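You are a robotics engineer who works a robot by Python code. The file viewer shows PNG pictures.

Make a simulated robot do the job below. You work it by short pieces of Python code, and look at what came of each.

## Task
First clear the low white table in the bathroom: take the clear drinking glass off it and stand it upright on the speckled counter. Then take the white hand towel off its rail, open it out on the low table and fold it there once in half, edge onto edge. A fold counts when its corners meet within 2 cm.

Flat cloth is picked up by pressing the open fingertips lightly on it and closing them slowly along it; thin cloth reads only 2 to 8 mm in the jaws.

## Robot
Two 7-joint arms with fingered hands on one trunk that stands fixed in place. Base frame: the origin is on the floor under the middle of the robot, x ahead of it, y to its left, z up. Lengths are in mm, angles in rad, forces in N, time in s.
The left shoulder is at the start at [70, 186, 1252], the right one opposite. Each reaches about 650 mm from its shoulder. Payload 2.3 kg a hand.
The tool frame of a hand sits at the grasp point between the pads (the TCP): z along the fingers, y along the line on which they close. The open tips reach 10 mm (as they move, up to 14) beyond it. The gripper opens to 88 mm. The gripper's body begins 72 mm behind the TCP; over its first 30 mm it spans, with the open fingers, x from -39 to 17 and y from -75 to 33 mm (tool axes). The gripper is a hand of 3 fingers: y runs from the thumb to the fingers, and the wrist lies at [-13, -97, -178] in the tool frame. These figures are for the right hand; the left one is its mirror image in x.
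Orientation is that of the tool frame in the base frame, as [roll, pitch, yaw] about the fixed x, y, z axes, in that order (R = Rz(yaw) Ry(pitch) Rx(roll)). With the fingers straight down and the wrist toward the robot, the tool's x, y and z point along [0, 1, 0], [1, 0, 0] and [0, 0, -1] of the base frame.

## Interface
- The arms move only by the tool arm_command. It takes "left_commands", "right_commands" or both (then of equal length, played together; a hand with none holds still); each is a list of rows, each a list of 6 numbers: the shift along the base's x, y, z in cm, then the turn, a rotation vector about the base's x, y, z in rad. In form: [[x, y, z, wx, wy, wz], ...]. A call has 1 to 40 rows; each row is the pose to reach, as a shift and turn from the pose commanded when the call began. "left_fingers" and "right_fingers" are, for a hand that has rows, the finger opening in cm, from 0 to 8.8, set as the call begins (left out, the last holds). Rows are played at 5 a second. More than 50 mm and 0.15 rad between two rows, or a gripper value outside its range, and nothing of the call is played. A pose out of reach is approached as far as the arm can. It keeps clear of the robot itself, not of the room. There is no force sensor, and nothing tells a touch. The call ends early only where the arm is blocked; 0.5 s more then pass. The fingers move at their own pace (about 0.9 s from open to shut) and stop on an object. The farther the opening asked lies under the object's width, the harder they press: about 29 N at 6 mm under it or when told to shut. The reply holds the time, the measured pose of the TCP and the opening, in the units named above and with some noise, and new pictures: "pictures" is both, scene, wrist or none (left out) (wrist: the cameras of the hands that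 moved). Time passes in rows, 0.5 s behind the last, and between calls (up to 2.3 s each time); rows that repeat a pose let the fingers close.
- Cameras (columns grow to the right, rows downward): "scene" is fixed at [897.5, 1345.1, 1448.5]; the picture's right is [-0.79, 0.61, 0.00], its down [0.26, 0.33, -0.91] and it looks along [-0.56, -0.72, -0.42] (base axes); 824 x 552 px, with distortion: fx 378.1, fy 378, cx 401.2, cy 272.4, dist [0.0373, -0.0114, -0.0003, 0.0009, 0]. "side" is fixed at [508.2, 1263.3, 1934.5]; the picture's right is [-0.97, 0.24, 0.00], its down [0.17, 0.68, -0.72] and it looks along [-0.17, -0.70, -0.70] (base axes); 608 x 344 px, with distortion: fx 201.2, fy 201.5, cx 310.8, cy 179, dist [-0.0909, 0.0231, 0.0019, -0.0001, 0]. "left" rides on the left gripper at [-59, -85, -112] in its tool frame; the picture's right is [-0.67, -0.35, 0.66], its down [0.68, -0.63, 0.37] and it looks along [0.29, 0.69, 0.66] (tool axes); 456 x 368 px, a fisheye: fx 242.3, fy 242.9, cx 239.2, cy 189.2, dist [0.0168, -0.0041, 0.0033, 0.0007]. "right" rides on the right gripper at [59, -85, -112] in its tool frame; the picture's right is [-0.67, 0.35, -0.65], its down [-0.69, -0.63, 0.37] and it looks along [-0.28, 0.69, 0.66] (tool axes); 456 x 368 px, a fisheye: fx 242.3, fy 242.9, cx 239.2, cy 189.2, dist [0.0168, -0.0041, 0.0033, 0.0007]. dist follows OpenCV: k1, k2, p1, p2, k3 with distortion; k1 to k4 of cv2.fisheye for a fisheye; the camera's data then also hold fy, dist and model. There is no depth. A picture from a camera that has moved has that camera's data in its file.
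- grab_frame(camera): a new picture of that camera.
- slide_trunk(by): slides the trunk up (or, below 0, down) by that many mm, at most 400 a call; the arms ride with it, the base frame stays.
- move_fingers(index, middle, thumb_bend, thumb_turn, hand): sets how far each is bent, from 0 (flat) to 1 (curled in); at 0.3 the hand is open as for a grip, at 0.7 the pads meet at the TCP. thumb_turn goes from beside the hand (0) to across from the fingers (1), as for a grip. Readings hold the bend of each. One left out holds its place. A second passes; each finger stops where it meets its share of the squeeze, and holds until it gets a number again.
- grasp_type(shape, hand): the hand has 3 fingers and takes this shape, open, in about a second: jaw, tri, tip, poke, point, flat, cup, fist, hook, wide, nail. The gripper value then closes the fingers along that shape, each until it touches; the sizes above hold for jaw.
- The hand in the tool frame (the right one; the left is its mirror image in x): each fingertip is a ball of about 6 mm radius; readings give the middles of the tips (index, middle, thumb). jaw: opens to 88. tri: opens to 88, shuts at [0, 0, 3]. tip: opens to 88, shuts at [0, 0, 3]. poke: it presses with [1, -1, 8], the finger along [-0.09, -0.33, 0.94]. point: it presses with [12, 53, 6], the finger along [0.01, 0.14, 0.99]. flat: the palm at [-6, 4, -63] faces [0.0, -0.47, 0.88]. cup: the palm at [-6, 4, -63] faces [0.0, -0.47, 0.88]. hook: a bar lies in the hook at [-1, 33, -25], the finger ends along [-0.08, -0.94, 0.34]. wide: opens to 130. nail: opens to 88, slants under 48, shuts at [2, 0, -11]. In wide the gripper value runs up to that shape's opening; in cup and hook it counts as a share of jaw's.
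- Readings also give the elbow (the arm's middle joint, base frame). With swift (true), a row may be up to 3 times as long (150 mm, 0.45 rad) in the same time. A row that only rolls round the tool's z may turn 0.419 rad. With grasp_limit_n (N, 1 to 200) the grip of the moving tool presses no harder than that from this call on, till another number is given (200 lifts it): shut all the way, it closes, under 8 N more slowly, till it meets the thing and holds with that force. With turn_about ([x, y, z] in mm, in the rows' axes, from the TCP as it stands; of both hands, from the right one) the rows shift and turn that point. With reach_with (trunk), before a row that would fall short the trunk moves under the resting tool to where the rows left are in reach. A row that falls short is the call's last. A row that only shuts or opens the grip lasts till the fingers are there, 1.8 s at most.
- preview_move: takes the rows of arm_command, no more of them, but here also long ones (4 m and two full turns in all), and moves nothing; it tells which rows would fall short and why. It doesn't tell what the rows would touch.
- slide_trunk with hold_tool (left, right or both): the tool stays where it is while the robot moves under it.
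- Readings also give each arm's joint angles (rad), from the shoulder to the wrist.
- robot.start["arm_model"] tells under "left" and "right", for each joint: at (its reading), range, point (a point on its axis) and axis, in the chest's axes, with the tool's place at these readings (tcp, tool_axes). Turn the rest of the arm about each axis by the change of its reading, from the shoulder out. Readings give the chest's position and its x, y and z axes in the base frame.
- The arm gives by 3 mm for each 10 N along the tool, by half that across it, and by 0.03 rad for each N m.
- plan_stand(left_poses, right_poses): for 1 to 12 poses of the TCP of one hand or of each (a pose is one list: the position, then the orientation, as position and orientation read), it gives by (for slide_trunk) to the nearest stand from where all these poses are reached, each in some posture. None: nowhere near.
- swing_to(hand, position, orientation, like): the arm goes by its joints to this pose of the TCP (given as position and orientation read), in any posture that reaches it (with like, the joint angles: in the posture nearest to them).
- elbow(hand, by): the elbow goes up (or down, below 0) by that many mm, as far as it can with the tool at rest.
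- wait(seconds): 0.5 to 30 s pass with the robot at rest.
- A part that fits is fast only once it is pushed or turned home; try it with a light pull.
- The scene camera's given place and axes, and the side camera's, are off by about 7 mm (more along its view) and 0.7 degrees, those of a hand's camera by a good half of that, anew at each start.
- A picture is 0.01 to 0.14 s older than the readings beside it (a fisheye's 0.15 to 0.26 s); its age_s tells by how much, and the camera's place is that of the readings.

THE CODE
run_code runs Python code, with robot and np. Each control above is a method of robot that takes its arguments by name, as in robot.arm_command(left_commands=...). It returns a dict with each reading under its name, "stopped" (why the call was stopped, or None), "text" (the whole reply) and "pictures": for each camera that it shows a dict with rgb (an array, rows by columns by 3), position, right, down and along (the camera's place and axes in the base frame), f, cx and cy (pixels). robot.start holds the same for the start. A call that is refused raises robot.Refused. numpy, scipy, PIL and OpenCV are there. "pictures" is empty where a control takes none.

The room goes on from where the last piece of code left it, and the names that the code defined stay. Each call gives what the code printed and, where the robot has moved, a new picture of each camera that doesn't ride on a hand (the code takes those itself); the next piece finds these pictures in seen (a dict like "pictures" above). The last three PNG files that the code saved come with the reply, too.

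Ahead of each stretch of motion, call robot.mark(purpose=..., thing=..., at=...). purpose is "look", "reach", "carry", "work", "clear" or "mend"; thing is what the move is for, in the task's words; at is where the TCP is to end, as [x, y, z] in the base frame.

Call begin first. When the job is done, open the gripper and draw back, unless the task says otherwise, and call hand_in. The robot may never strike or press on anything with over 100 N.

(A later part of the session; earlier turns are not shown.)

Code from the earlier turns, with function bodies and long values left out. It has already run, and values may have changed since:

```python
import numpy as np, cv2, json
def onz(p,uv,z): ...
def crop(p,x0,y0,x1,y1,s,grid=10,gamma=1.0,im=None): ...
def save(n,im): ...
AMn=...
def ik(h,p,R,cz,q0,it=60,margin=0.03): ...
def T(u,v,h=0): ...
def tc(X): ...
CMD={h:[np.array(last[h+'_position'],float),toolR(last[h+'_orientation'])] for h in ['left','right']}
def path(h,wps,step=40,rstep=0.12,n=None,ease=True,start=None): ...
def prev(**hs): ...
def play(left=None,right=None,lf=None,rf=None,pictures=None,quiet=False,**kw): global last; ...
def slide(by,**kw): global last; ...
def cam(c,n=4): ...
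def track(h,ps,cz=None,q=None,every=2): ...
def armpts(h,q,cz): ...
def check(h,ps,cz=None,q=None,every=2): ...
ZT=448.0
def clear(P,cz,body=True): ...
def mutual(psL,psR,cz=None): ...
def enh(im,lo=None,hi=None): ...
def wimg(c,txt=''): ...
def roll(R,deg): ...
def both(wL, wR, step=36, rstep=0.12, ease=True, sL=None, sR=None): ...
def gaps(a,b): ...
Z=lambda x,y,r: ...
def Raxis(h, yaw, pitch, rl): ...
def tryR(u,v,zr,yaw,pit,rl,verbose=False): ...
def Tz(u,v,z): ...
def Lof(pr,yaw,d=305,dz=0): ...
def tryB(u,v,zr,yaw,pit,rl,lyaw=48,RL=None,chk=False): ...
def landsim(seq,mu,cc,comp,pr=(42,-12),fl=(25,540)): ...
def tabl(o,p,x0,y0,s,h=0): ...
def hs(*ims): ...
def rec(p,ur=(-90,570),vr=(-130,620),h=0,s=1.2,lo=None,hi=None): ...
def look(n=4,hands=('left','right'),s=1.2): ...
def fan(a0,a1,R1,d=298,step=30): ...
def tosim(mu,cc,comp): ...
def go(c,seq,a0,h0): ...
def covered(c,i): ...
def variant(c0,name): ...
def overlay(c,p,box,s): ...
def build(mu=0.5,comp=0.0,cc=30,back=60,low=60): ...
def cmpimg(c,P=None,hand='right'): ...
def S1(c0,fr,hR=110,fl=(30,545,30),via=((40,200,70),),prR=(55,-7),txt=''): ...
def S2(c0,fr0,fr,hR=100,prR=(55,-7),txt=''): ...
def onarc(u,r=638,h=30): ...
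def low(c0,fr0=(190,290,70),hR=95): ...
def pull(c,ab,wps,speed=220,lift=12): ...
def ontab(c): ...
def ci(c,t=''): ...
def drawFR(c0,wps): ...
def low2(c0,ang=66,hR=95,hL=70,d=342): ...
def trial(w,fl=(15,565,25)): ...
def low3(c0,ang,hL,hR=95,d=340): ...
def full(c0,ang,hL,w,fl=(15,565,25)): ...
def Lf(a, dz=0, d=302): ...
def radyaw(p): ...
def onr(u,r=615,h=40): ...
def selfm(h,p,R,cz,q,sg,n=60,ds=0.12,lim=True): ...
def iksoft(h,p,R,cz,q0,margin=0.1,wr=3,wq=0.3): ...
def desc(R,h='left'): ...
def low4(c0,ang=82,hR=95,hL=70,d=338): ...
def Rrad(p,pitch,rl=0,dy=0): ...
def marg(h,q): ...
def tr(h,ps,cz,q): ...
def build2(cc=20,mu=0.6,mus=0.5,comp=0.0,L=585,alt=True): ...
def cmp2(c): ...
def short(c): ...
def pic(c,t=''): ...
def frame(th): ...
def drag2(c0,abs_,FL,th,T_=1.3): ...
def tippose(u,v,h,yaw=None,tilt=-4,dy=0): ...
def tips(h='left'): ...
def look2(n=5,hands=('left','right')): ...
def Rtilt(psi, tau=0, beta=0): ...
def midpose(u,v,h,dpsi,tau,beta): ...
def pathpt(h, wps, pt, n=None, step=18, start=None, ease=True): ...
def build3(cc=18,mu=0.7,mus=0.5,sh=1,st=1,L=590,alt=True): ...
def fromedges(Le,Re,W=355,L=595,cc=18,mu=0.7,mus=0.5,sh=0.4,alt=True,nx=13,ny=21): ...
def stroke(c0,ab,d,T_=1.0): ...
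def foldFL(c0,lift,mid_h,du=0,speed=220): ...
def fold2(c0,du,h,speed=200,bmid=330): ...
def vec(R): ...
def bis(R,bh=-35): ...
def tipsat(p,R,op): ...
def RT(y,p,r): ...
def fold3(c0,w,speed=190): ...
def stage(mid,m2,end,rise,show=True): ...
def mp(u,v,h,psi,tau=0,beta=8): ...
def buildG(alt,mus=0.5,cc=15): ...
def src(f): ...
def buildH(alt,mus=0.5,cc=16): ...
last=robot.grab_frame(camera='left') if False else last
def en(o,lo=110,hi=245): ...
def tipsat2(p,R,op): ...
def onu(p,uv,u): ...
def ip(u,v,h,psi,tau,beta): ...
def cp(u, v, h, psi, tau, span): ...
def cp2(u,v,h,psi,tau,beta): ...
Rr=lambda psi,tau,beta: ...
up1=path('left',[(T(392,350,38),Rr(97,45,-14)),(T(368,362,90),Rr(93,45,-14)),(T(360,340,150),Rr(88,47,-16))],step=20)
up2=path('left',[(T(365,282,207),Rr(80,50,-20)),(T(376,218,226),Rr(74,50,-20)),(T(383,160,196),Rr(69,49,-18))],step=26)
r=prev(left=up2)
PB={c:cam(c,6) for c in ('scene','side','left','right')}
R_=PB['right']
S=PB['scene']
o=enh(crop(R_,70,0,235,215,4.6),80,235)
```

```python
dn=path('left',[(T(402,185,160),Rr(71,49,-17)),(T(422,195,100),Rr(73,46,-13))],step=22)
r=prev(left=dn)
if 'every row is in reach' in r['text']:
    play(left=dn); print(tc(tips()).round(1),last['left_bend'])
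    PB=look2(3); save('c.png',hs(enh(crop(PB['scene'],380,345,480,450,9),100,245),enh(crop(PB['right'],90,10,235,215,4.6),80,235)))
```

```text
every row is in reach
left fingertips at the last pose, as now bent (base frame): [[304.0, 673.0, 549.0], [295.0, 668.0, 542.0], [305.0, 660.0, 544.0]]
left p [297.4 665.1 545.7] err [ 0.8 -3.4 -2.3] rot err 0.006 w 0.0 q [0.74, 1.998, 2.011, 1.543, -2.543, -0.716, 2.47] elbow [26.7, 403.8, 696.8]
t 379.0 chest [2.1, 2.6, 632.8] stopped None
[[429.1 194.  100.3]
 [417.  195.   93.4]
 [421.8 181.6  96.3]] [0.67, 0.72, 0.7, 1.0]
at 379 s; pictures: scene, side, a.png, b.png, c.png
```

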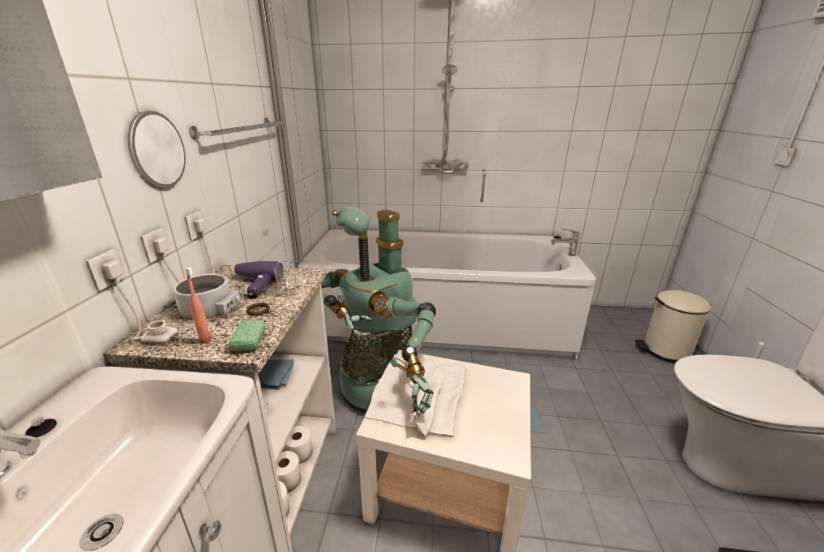

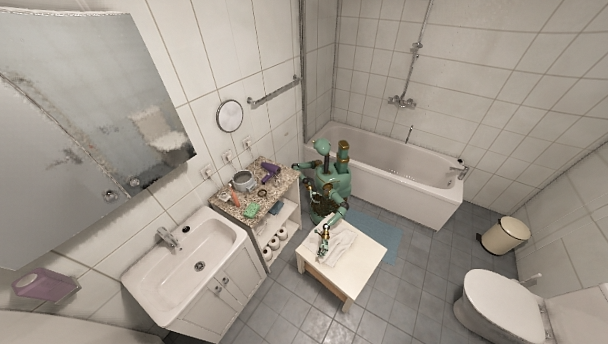

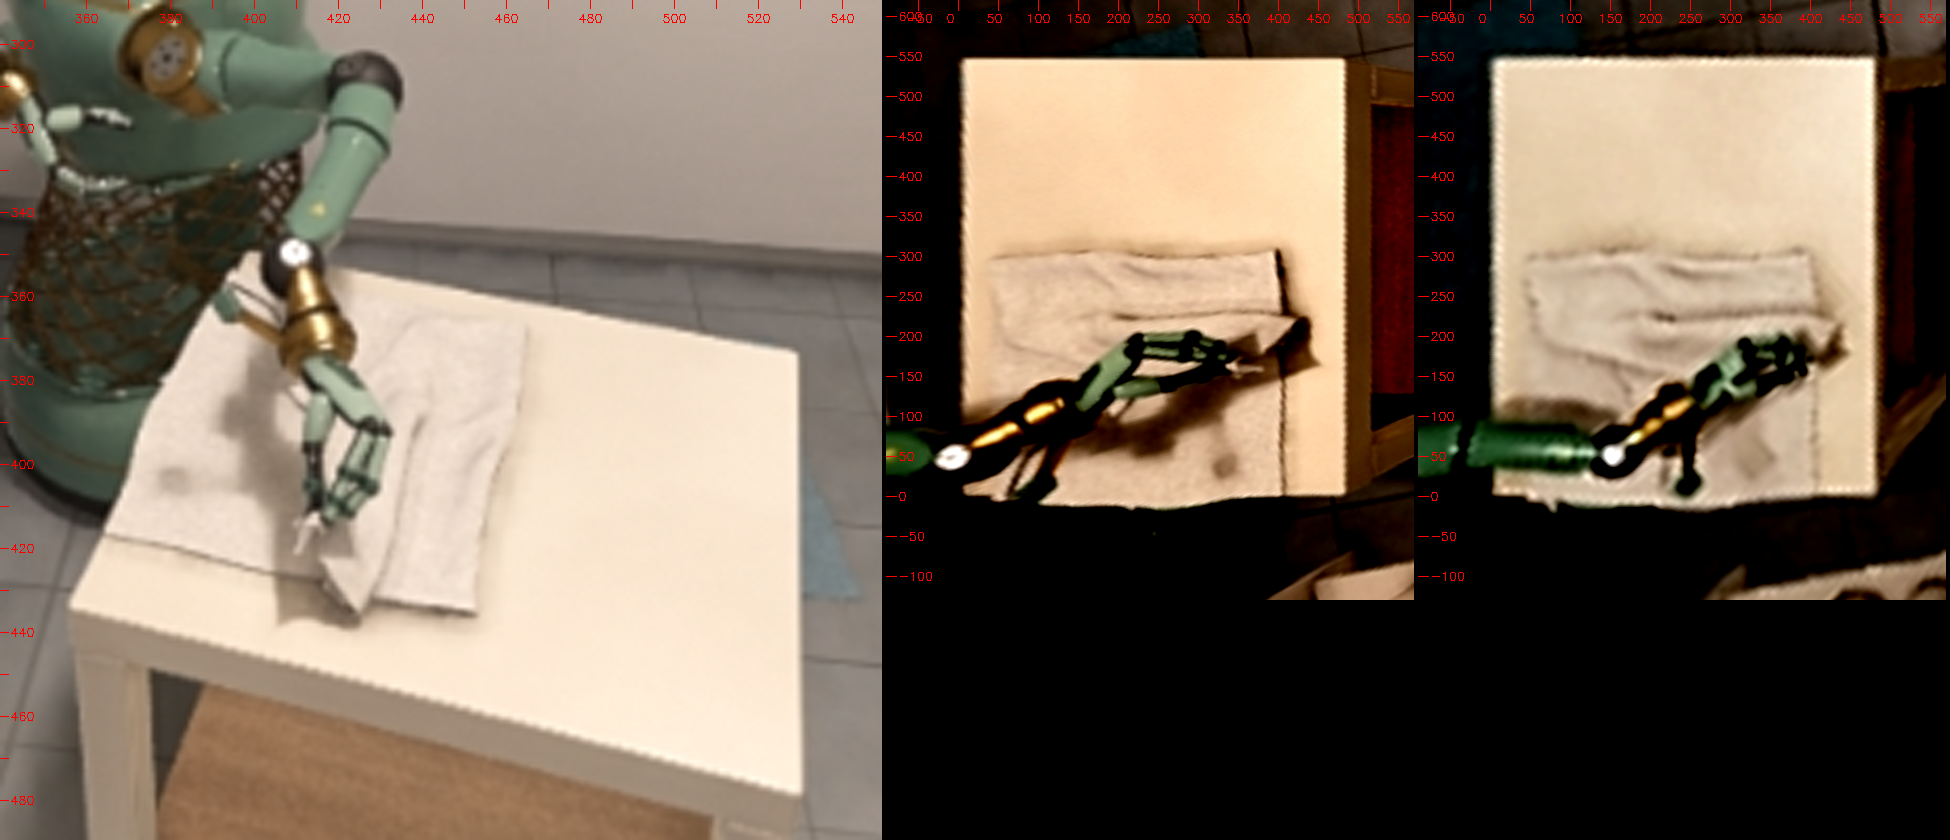

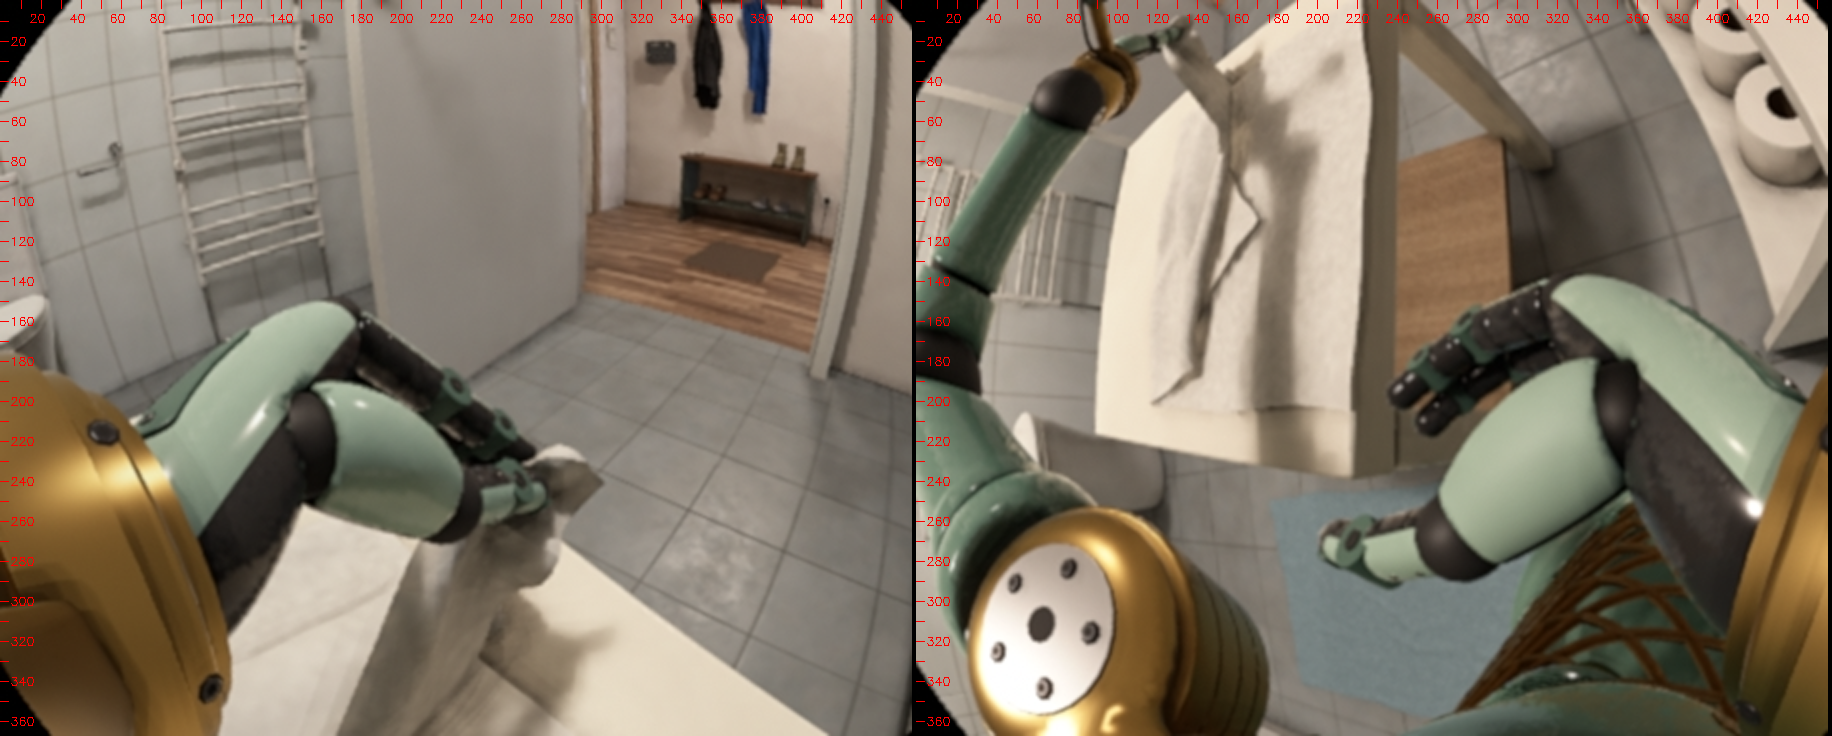

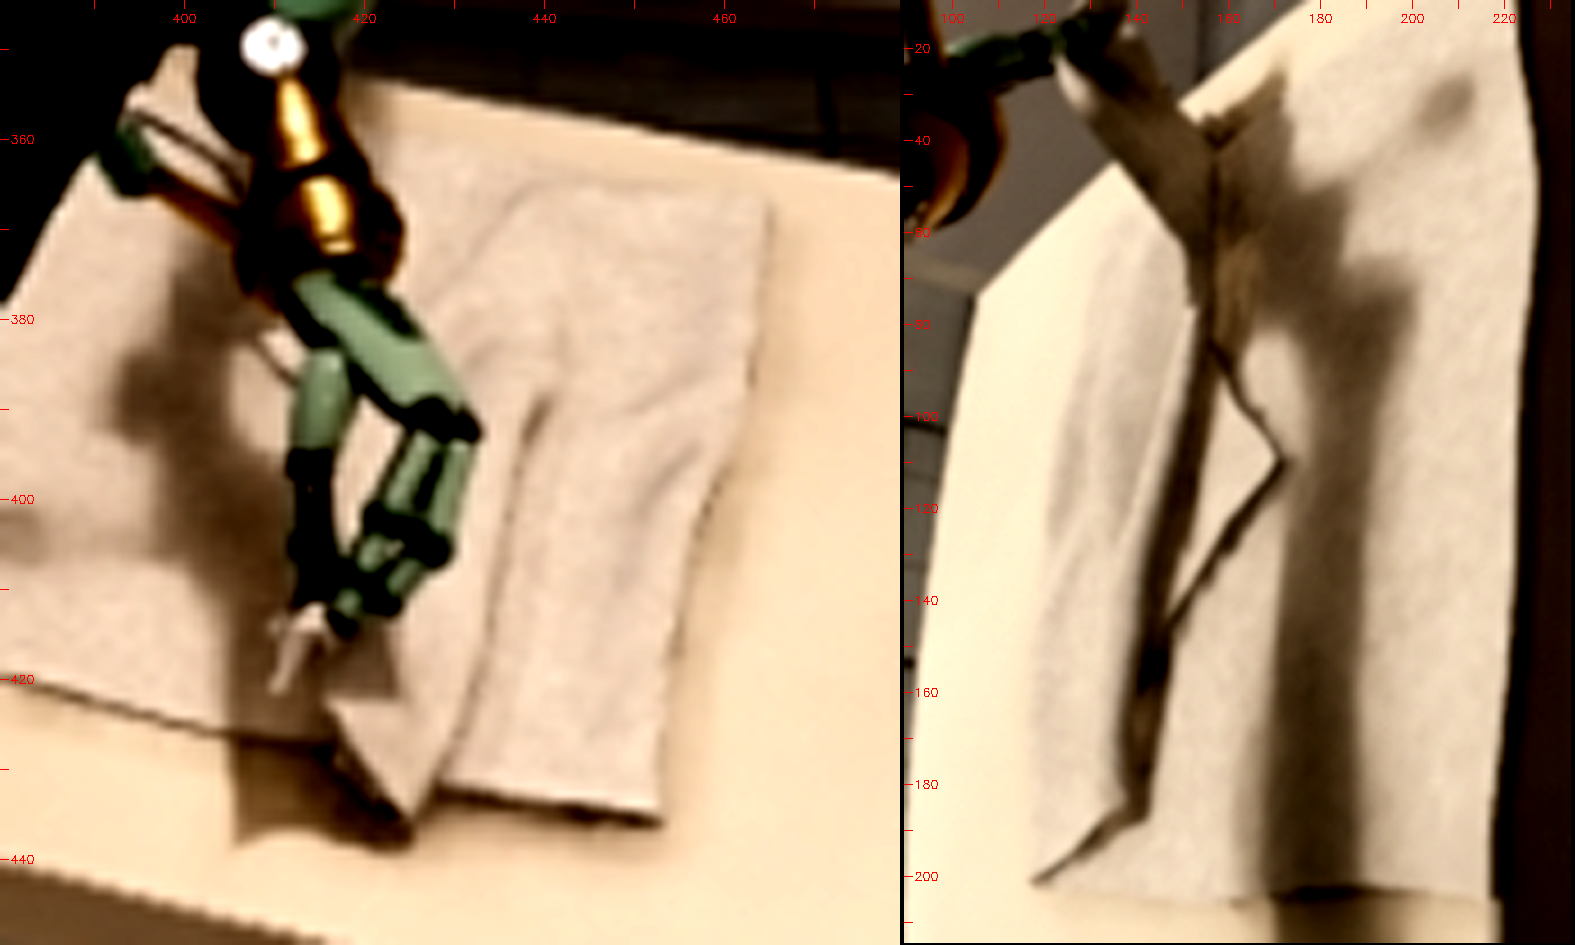

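```python
Rq=Rr(70,40,-10); pq=T(434,150,27)
dn=path('left',[(T(430,170,62),Rr(72,43,-12)),(pq,Rq)],step=20)
op=[(pq,Rq),(pq,Rq),(pq+[0,0,2],Rq),(pq+[0,0,14],Rq),(pq+[0,0,34],Rq)]
r=prev(left=dn+op)
if 'every row is in reach' in r['text']:
    robot.mark(purpose='mend',thing='white hand towel: rest the far right corner, to fetch the far left one',at=pq.round(0).tolist())
    play(left=dn)
    robot.mark(purpose='clear',thing='white hand towel',at=op[-1][0].round(0).tolist())
    play(left=op,lf=40); print(tc(tips()).round(1),last['left_bend'])
    PB=look2(3); save('c.png',hs(enh(crop(PB['scene'],380,345,480,450,9),100,245),enh(crop(PB['right'],90,10,235,215,4.6),80,235)))
```

```text
every row is in reach
left fingertips at the last pose, as now bent (base frame): [[340.0, 643.0, 509.0], [330.0, 637.0, 503.0], [340.0, 629.0, 505.0]]
left p [333.4 636.6 473.4] err [ 1.3 -1.8 -1.6] rot err 0.005 w 0.0 q [0.667, 1.794, 2.042, 1.515, -2.588, -0.824, 2.48] elbow [59.3, 413.6, 662.4]
t 380.6 chest [2.5, 2.4, 632.0] stopped None
left p [333.5 636.7 506.3] err [ 1.4 -1.7 -2.7] rot err 0.004 w 40.6 q [0.709, 1.841, 2.117, 1.539, -2.48, -0.873, 2.334] elbow [50.5, 410.4, 672.5]
t 382.8 chest [2.3, 2.2, 632.0] stopped None
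[[448.4 169.5  62.7]
 [439.  175.   54.4]
 [427.3 122.1  51.8]] [0.51, 0.52, 0.51, 1.0]
at 383 s; pictures: scene, side, a.png, b.png, c.png
```

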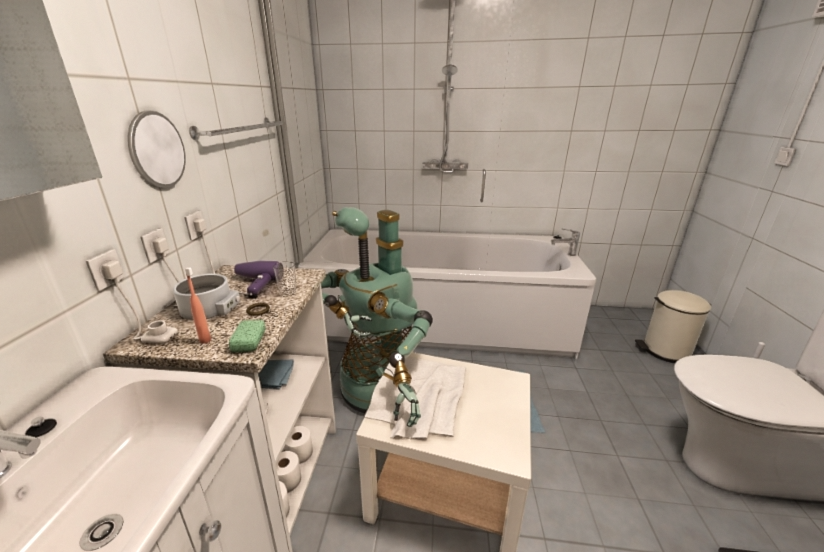

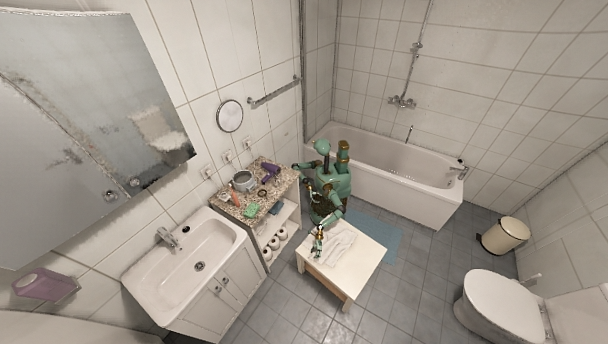

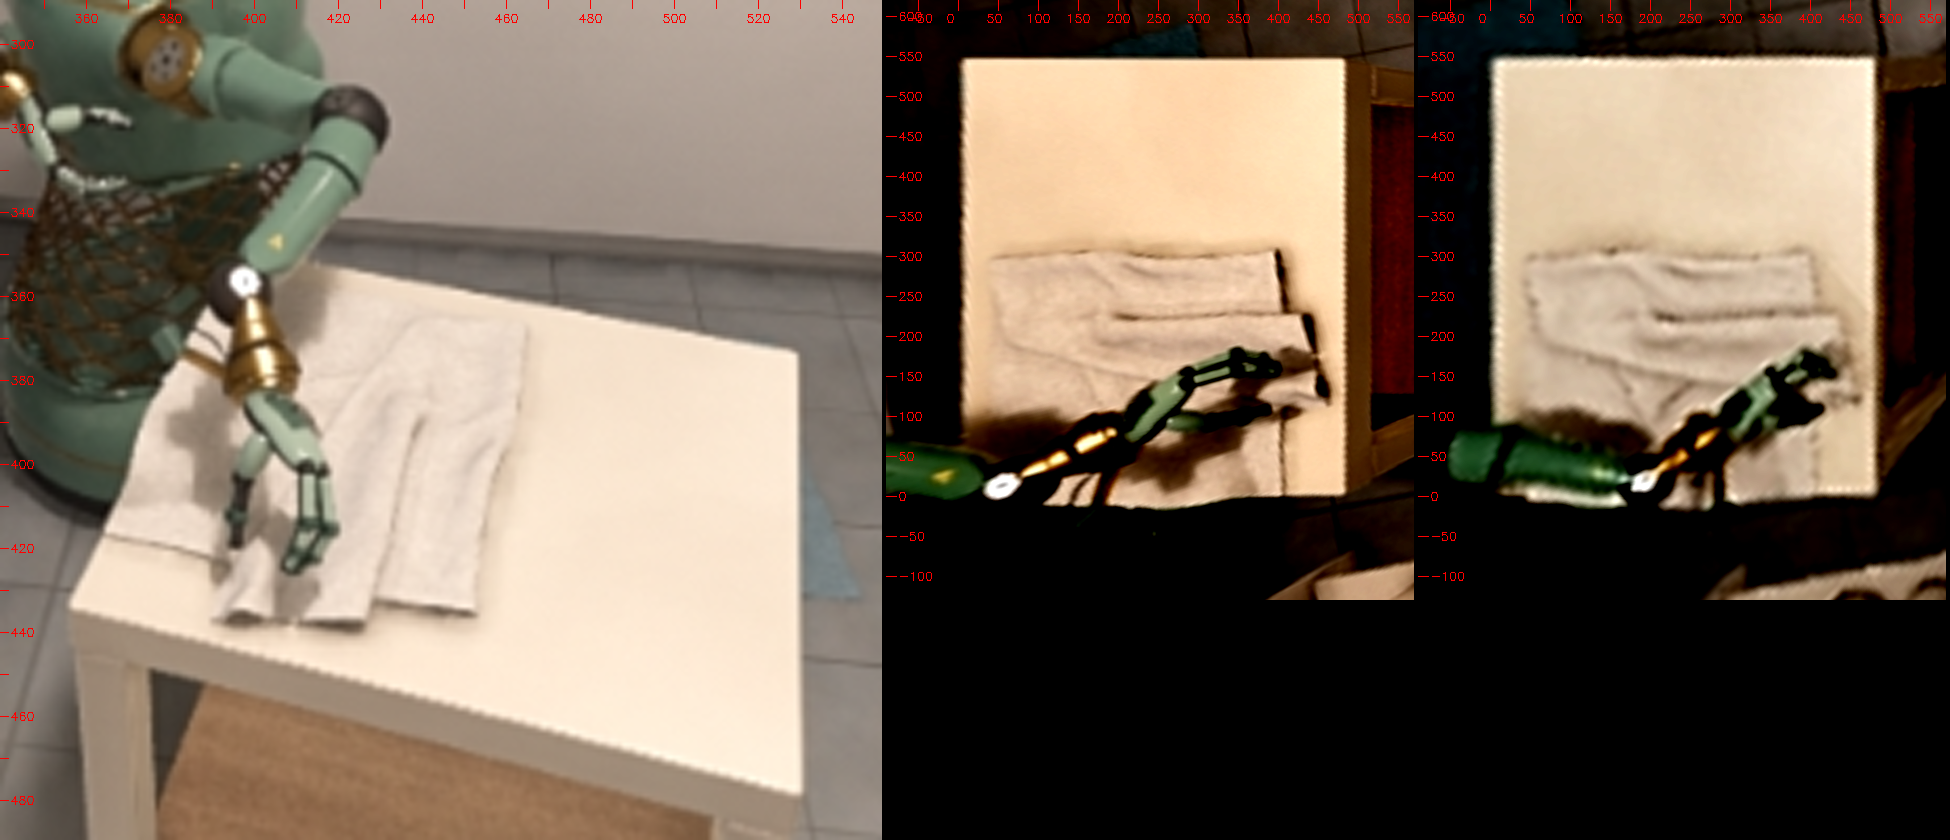

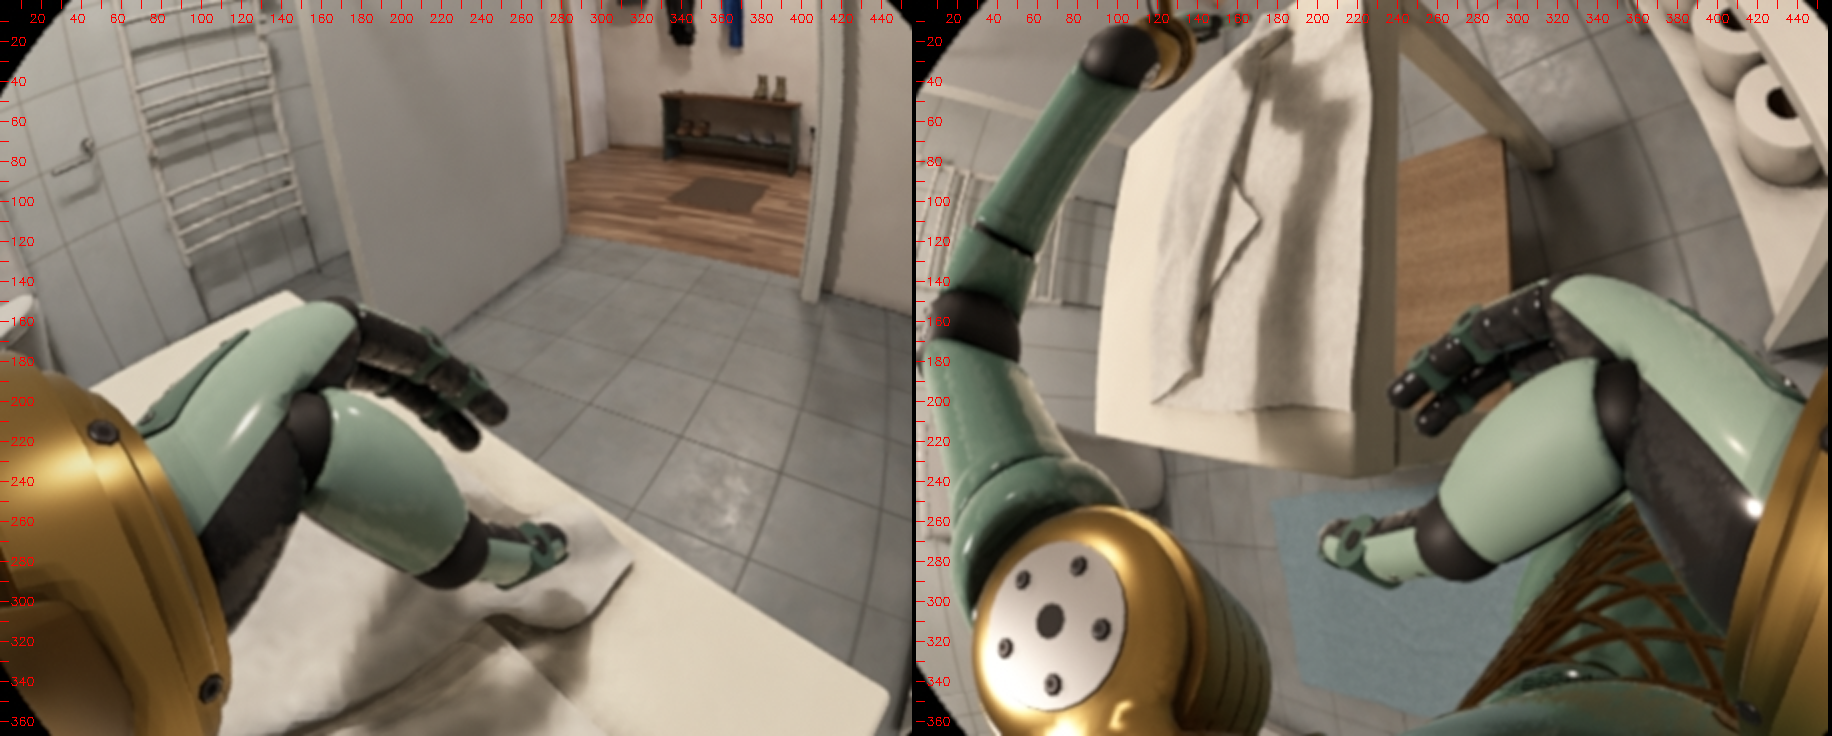

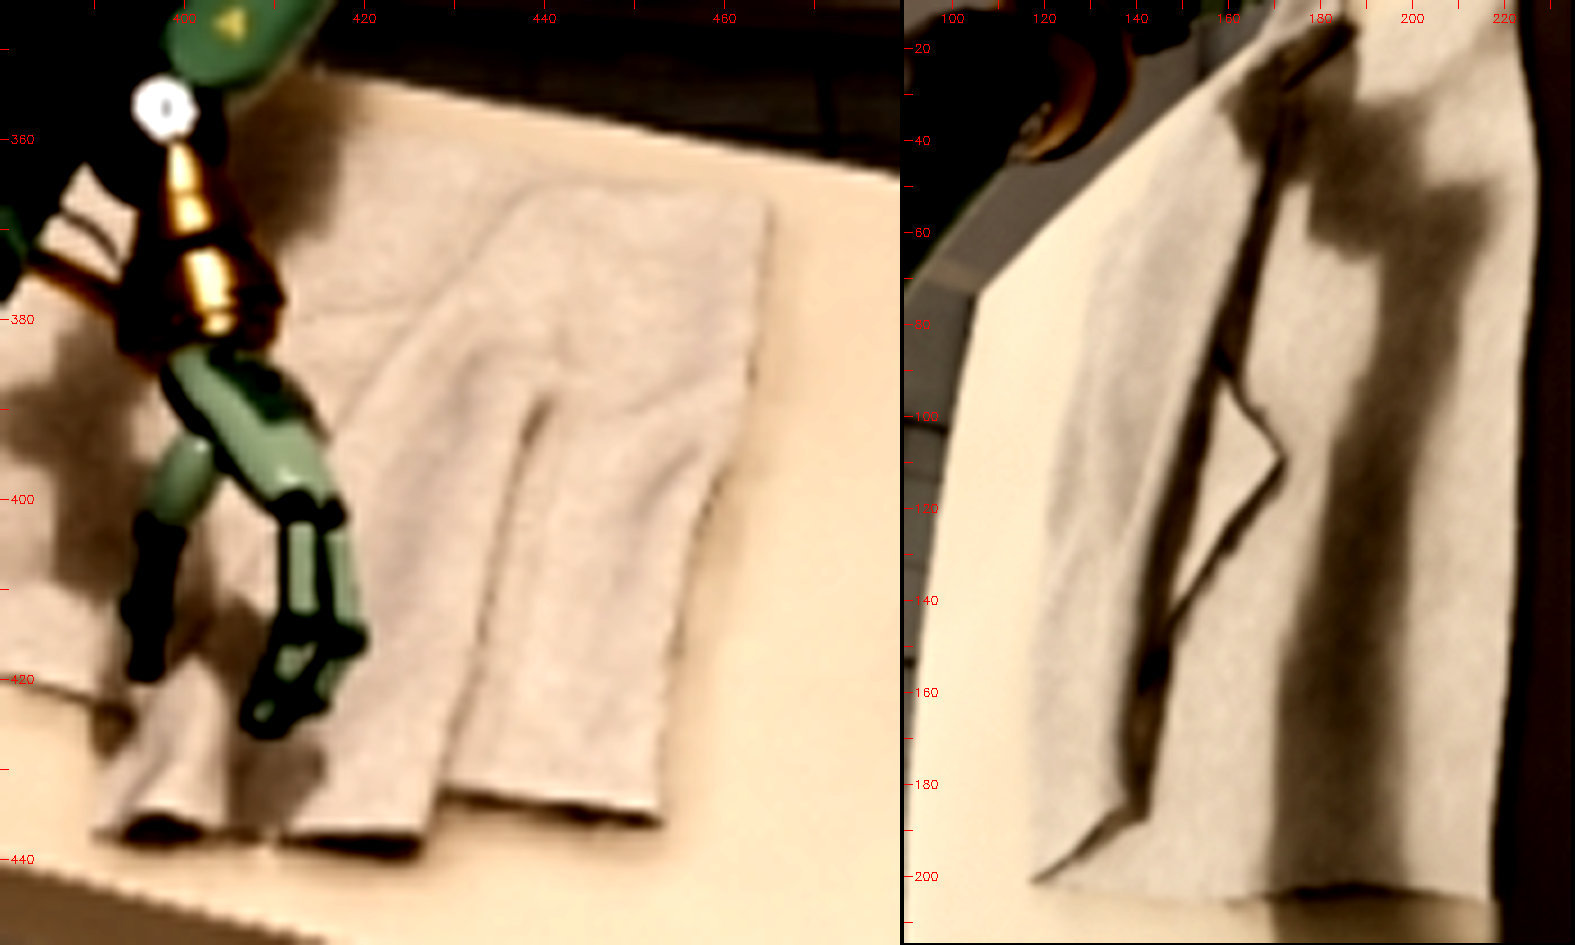

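```python
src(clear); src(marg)
q0=np.array(last['left_joint angles']); rng=AMn['left']['rng']
def mg(q): return np.minimum(q-rng[:,0],rng[:,1]-q).min()
def bestq(p,R,cz,q):
    q,e,a=ik('left',p,R,cz,q,it=150)
    if e>2 or a>0.02: return None
    c=[q]+[x for sg in (1,-1) for x,_ in selfm('left',p,R,cz,q,sg,n=25,ds=0.12)]
    return max(c,key=mg)
rs=np.random.RandomState(0); seeds=[q0,np.array([0.9,1.9,1.8,1.9,-2,-0.9,0.]),np.array([0.1,2.0,1.8,2,2.4,0.8,-2.3]),np.array([1.5,1.5,1,2,0,0.8,-1.5]),np.array([1.5,1.2,1,2.2,-2.5,-1,1])]
for name,(u,v,h),oris in [('pick',(206,134,16),[(-7,10,0)]),('rel',(68,14,28),[(-43,10,0),(-43,30,0),(-25,25,0),(-25,25,-20),(-10,30,0)])]:
    for o in oris:
        for cz_ in (700,760,820,880):
            res=[bestq(T(u,v,h),Rr(*o),cz_,s) for s in seeds]; res=[x for x in res if x is not None]
            res=sorted(res,key=lambda q:-mg(q)); br={}
            for q in res: br.setdefault(q[5]>0,q)
            print(name,o,cz_,[(round(mg(q),2),q.round(1).tolist()) for q in br.values()])
```

```text
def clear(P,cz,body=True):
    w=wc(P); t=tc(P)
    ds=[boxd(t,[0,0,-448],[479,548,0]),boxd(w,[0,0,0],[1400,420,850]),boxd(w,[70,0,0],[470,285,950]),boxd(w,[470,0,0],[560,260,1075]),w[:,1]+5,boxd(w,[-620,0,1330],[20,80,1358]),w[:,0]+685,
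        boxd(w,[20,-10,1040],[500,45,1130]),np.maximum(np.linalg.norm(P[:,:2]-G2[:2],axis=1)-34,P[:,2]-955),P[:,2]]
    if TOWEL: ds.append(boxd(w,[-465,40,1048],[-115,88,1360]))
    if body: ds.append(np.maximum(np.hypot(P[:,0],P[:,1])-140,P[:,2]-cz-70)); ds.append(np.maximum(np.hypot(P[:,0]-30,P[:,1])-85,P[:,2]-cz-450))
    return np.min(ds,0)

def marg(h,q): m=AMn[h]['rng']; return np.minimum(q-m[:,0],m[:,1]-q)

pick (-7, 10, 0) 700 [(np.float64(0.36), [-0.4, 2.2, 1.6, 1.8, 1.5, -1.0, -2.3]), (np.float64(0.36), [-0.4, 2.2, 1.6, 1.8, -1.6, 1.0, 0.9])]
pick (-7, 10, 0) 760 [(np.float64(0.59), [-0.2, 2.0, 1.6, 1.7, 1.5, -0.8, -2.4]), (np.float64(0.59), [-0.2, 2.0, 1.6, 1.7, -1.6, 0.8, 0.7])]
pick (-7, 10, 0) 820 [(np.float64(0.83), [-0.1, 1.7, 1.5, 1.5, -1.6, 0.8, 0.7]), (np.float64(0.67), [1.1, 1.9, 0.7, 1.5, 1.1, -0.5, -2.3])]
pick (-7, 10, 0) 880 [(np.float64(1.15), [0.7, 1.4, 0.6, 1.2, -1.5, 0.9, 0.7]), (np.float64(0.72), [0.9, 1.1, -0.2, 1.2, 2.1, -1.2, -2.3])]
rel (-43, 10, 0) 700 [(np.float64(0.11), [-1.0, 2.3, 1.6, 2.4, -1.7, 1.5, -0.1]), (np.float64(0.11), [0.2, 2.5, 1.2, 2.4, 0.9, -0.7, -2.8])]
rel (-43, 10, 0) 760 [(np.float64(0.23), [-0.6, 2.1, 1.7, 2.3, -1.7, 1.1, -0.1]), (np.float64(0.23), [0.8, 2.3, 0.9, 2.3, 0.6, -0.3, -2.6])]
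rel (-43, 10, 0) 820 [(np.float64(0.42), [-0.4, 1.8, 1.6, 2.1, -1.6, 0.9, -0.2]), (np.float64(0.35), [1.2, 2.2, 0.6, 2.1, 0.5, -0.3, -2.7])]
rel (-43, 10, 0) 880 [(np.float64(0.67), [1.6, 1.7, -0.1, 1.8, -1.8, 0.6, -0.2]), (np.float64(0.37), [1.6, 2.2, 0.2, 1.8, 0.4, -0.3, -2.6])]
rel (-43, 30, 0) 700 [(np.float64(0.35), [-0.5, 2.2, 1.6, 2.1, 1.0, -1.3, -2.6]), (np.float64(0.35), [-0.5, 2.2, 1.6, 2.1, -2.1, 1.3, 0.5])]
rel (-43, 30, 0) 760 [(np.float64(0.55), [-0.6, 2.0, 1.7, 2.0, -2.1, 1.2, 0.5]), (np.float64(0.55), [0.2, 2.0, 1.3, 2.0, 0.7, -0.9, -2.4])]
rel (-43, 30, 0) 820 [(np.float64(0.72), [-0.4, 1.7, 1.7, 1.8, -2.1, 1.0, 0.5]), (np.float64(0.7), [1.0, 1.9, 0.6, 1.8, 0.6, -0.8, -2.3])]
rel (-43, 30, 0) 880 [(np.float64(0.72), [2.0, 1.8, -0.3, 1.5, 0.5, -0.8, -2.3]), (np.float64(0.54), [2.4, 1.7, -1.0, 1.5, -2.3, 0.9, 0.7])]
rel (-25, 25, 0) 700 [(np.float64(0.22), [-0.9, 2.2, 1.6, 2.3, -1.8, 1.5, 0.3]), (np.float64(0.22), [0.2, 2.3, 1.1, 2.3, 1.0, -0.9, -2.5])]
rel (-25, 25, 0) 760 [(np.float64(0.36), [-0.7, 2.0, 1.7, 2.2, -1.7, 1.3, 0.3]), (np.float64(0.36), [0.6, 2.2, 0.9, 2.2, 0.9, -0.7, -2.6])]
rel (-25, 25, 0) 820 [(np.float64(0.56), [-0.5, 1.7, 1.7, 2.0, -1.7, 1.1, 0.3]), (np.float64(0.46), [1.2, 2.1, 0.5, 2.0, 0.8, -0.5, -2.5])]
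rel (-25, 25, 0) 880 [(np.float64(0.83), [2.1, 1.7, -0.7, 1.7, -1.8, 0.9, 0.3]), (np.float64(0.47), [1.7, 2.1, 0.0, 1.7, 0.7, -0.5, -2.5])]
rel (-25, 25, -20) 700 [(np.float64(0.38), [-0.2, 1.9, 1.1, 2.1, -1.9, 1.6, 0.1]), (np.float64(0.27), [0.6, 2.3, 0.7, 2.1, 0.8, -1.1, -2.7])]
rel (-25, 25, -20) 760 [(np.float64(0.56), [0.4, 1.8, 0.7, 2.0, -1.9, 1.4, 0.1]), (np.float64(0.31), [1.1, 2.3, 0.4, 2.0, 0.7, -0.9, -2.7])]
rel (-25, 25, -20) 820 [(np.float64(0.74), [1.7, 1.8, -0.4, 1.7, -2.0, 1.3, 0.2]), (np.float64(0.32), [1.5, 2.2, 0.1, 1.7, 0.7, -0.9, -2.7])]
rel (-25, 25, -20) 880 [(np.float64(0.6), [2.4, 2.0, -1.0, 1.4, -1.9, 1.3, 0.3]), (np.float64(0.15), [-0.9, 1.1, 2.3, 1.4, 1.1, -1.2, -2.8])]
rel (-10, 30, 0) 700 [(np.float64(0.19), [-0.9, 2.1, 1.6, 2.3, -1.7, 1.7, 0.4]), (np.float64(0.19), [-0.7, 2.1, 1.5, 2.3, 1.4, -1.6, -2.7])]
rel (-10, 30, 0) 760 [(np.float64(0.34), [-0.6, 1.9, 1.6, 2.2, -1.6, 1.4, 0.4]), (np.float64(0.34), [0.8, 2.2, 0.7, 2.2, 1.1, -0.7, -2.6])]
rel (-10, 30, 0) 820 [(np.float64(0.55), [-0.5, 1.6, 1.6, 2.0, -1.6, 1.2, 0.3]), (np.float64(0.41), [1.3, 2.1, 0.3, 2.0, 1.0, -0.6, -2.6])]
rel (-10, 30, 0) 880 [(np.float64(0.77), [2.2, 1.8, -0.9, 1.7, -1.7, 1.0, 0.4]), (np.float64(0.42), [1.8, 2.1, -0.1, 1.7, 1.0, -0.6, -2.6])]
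at 383 s; pictures: none, as the robot has not moved
```

```python
CZ=817; dz=CZ-632
st=(CMD['left'][0]+[0,0,dz],CMD['left'][1])
hovL=cp2(206,132,62,-7,10,-1.3)
a=path('left',[(T(300,140,170),Rr(30,22,-6)),hovL],step=42,rstep=0.13,start=st)
carry=path('left',[cp2(206,132,16,-7,10,-1.3),(T(195,135,90),Rr(-10,12,0)),(T(140,95,150),Rr(-22,20,0)),(T(95,45,110),Rr(-35,28,0)),(T(75,18,30),Rr(-41,25,0))],step=35,start=hovL)
print(len(a),len(carry)); q=track('left',a+carry,cz=CZ,every=2)
pr=(CMD['right'][0]+[0,0,dz],CMD['right'][1])
print(mutual(a+carry,[pr]*len(a+carry),cz=CZ))
q=np.array(last['right_joint angles'])
for cz_ in (700,760,817): X,r_,_,_=armpts('right',q,cz_); print(cz_,(clear(X,cz_)-r_).round(0))
check('left',a+carry,cz=CZ,every=0)
```

```text
13 13
1 [322. 631. 689.] [0.7, 1.9, 2.06, 1.57, -2.45, -0.78, 2.32] e 0 0.00 elb [ 43. 409. 867.] wr [228. 491. 801.] d 343
3 [285. 601. 667.] [0.71, 2.1, 1.84, 1.75, -2.52, -0.51, 2.32] e 0 0.00 elb [ 13. 395. 894.] wr [175. 485. 792.] d 318
5 [251. 574. 640.] [0.74, 2.2, 1.66, 1.82, -2.65, -0.27, 2.26] e 0 0.00 elb [ -7. 384. 904.] wr [133. 484. 779.] d 307
7 [221. 548. 611.] [0.82, 2.24, 1.48, 1.83, -2.8, -0.07, 2.16] e 0 0.00 elb [-22. 380. 900.] wr [101. 485. 761.] d 305
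9 [193. 524. 576.] [0.98, 2.25, 1.28, 1.81, -2.83, 0.07, 1.87] e 0 0.00 elb [-38. 378. 882.] wr [ 73. 483. 735.] d 308
11 [169. 502. 537.] [1.09, 2.21, 1.09, 1.75, -2.83, 0.2, 1.59] e 0 0.00 elb [-41. 381. 864.] wr [ 54. 483. 704.] d 318
13 [157. 491. 514.] [1.14, 2.17, 0.99, 1.7, -2.83, 0.26, 1.44] e 0 0.00 elb [-39. 385. 853.] wr [ 48. 482. 685.] d 325
15 [157. 491. 471.] [1.43, 2.1, 0.71, 1.55, -2.82, 0.26, 1.35] e 0 0.00 elb [-34. 391. 815.] wr [ 47. 484. 642.] d 347
17 [145. 490. 536.] [0.97, 2.2, 1.08, 1.68, -2.83, 0.41, 1.48] e 0 0.00 elb [-33. 383. 875.] wr [ 36. 494. 707.] d 329
19 [129. 454. 587.] [0.75, 2.35, 1.21, 1.78, -2.83, 0.66, 1.48] e 0 0.00 elb [-35. 364. 918.] wr [ 18. 488. 753.] d 313
21 [117. 395. 588.] [0.69, 2.37, 1.16, 1.9, -2.83, 0.78, 1.34] e 0 0.00 elb [-32. 361. 926.] wr [ 11. 465. 746.] d 294
23 [113. 348. 543.] [0.78, 2.21, 1.01, 1.92, -2.83, 0.74, 1.16] e 0 0.00 elb [-23. 381. 894.] wr [ 19. 444. 695.] d 290
25 [112. 327. 489.] [1.03, 2.06, 0.73, 1.88, -2.78, 0.6, 0.96] e 0 0.00 elb [-19. 395. 851.] wr [ 24. 424. 645.] d 297
26 [112. 325. 478.] [1.1, 2.02, 0.66, 1.85, -2.76, 0.59, 0.92] e 0 0.00 elb [-16. 398. 841.] wr [ 25. 422. 634.] d 302
[228, 231, 233, 236, 239, 229, 217, 207, 201, 199, 200, 204, 207, 213, 225, 216, 212, 212, 205, 198, 191, 184, 178, 182, 188, 192]
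700 [123.  53.  88.  75.  60.  39.  69.  55. 172. 110.]
760 [123.  53.  88.  75.  60.  39.  69.  55. 172. 110.]
817 [123.  53.  88.  75.  60.  39.  69.  57. 172. 110.]
min clear 12
at 383 s; pictures: none, as the robot has not moved
```

```python
robot.mark(purpose='reach',thing='white hand towel: far left corner',at=T(206,132,18).round(0).tolist())
slide(185)
a=path('left',[(T(300,140,170),Rr(30,22,-6)),hovL],step=42,rstep=0.13)
r=prev(left=a)
if 'every row is in reach' in r['text']:
    play(left=a,lf=56); print(tc(tips()).round(1),last['left_fingertips'])
    PB=look2(4)
```

```text
left p [333.9 637.1 690.8] err [ 1.8 -1.3 -3.2] rot err 0.005 w 40.6 q [0.688, 1.843, 2.117, 1.543, -2.492, -0.862, 2.36] elbow [51.7, 412.3, 861.0]
right p [157.  182.6 748.7] err [ 2.2  1.4 -1.3] rot err 0.011 w 45.6 q [1.66, 0.099, 1.571, 2.04, -1.405, -0.543, 2.091] elbow [298.0, -186.5, 841.0]
t 385.6 chest [3.0, 2.3, 819.6] stopped None
every row is in reach
left fingertips at the last pose, as now bent (base frame): [[185.0, 495.0, 509.0], [179.0, 508.0, 508.0], [136.0, 475.0, 508.0]]
left p [159.3 487.4 512.7] err [ 2.2 -3.3 -1.4] rot err 0.008 w 56.9 q [1.038, 2.138, 0.998, 1.724, -2.433, 0.281, 1.091] elbow [-31.1, 389.0, 862.9]
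t 388.5 chest [1.4, 2.1, 818.8] stopped None
[[239.6 114.9  62.7]
 [241.  128.2  61.1]
 [171.7 127.5  61. ]] [[-4.5, 34.4, 3.9], [8.9, 34.1, 3.1], [-0.5, -34.5, 2.8]]
at 389 s; pictures: scene, side, a.png, b.png
```

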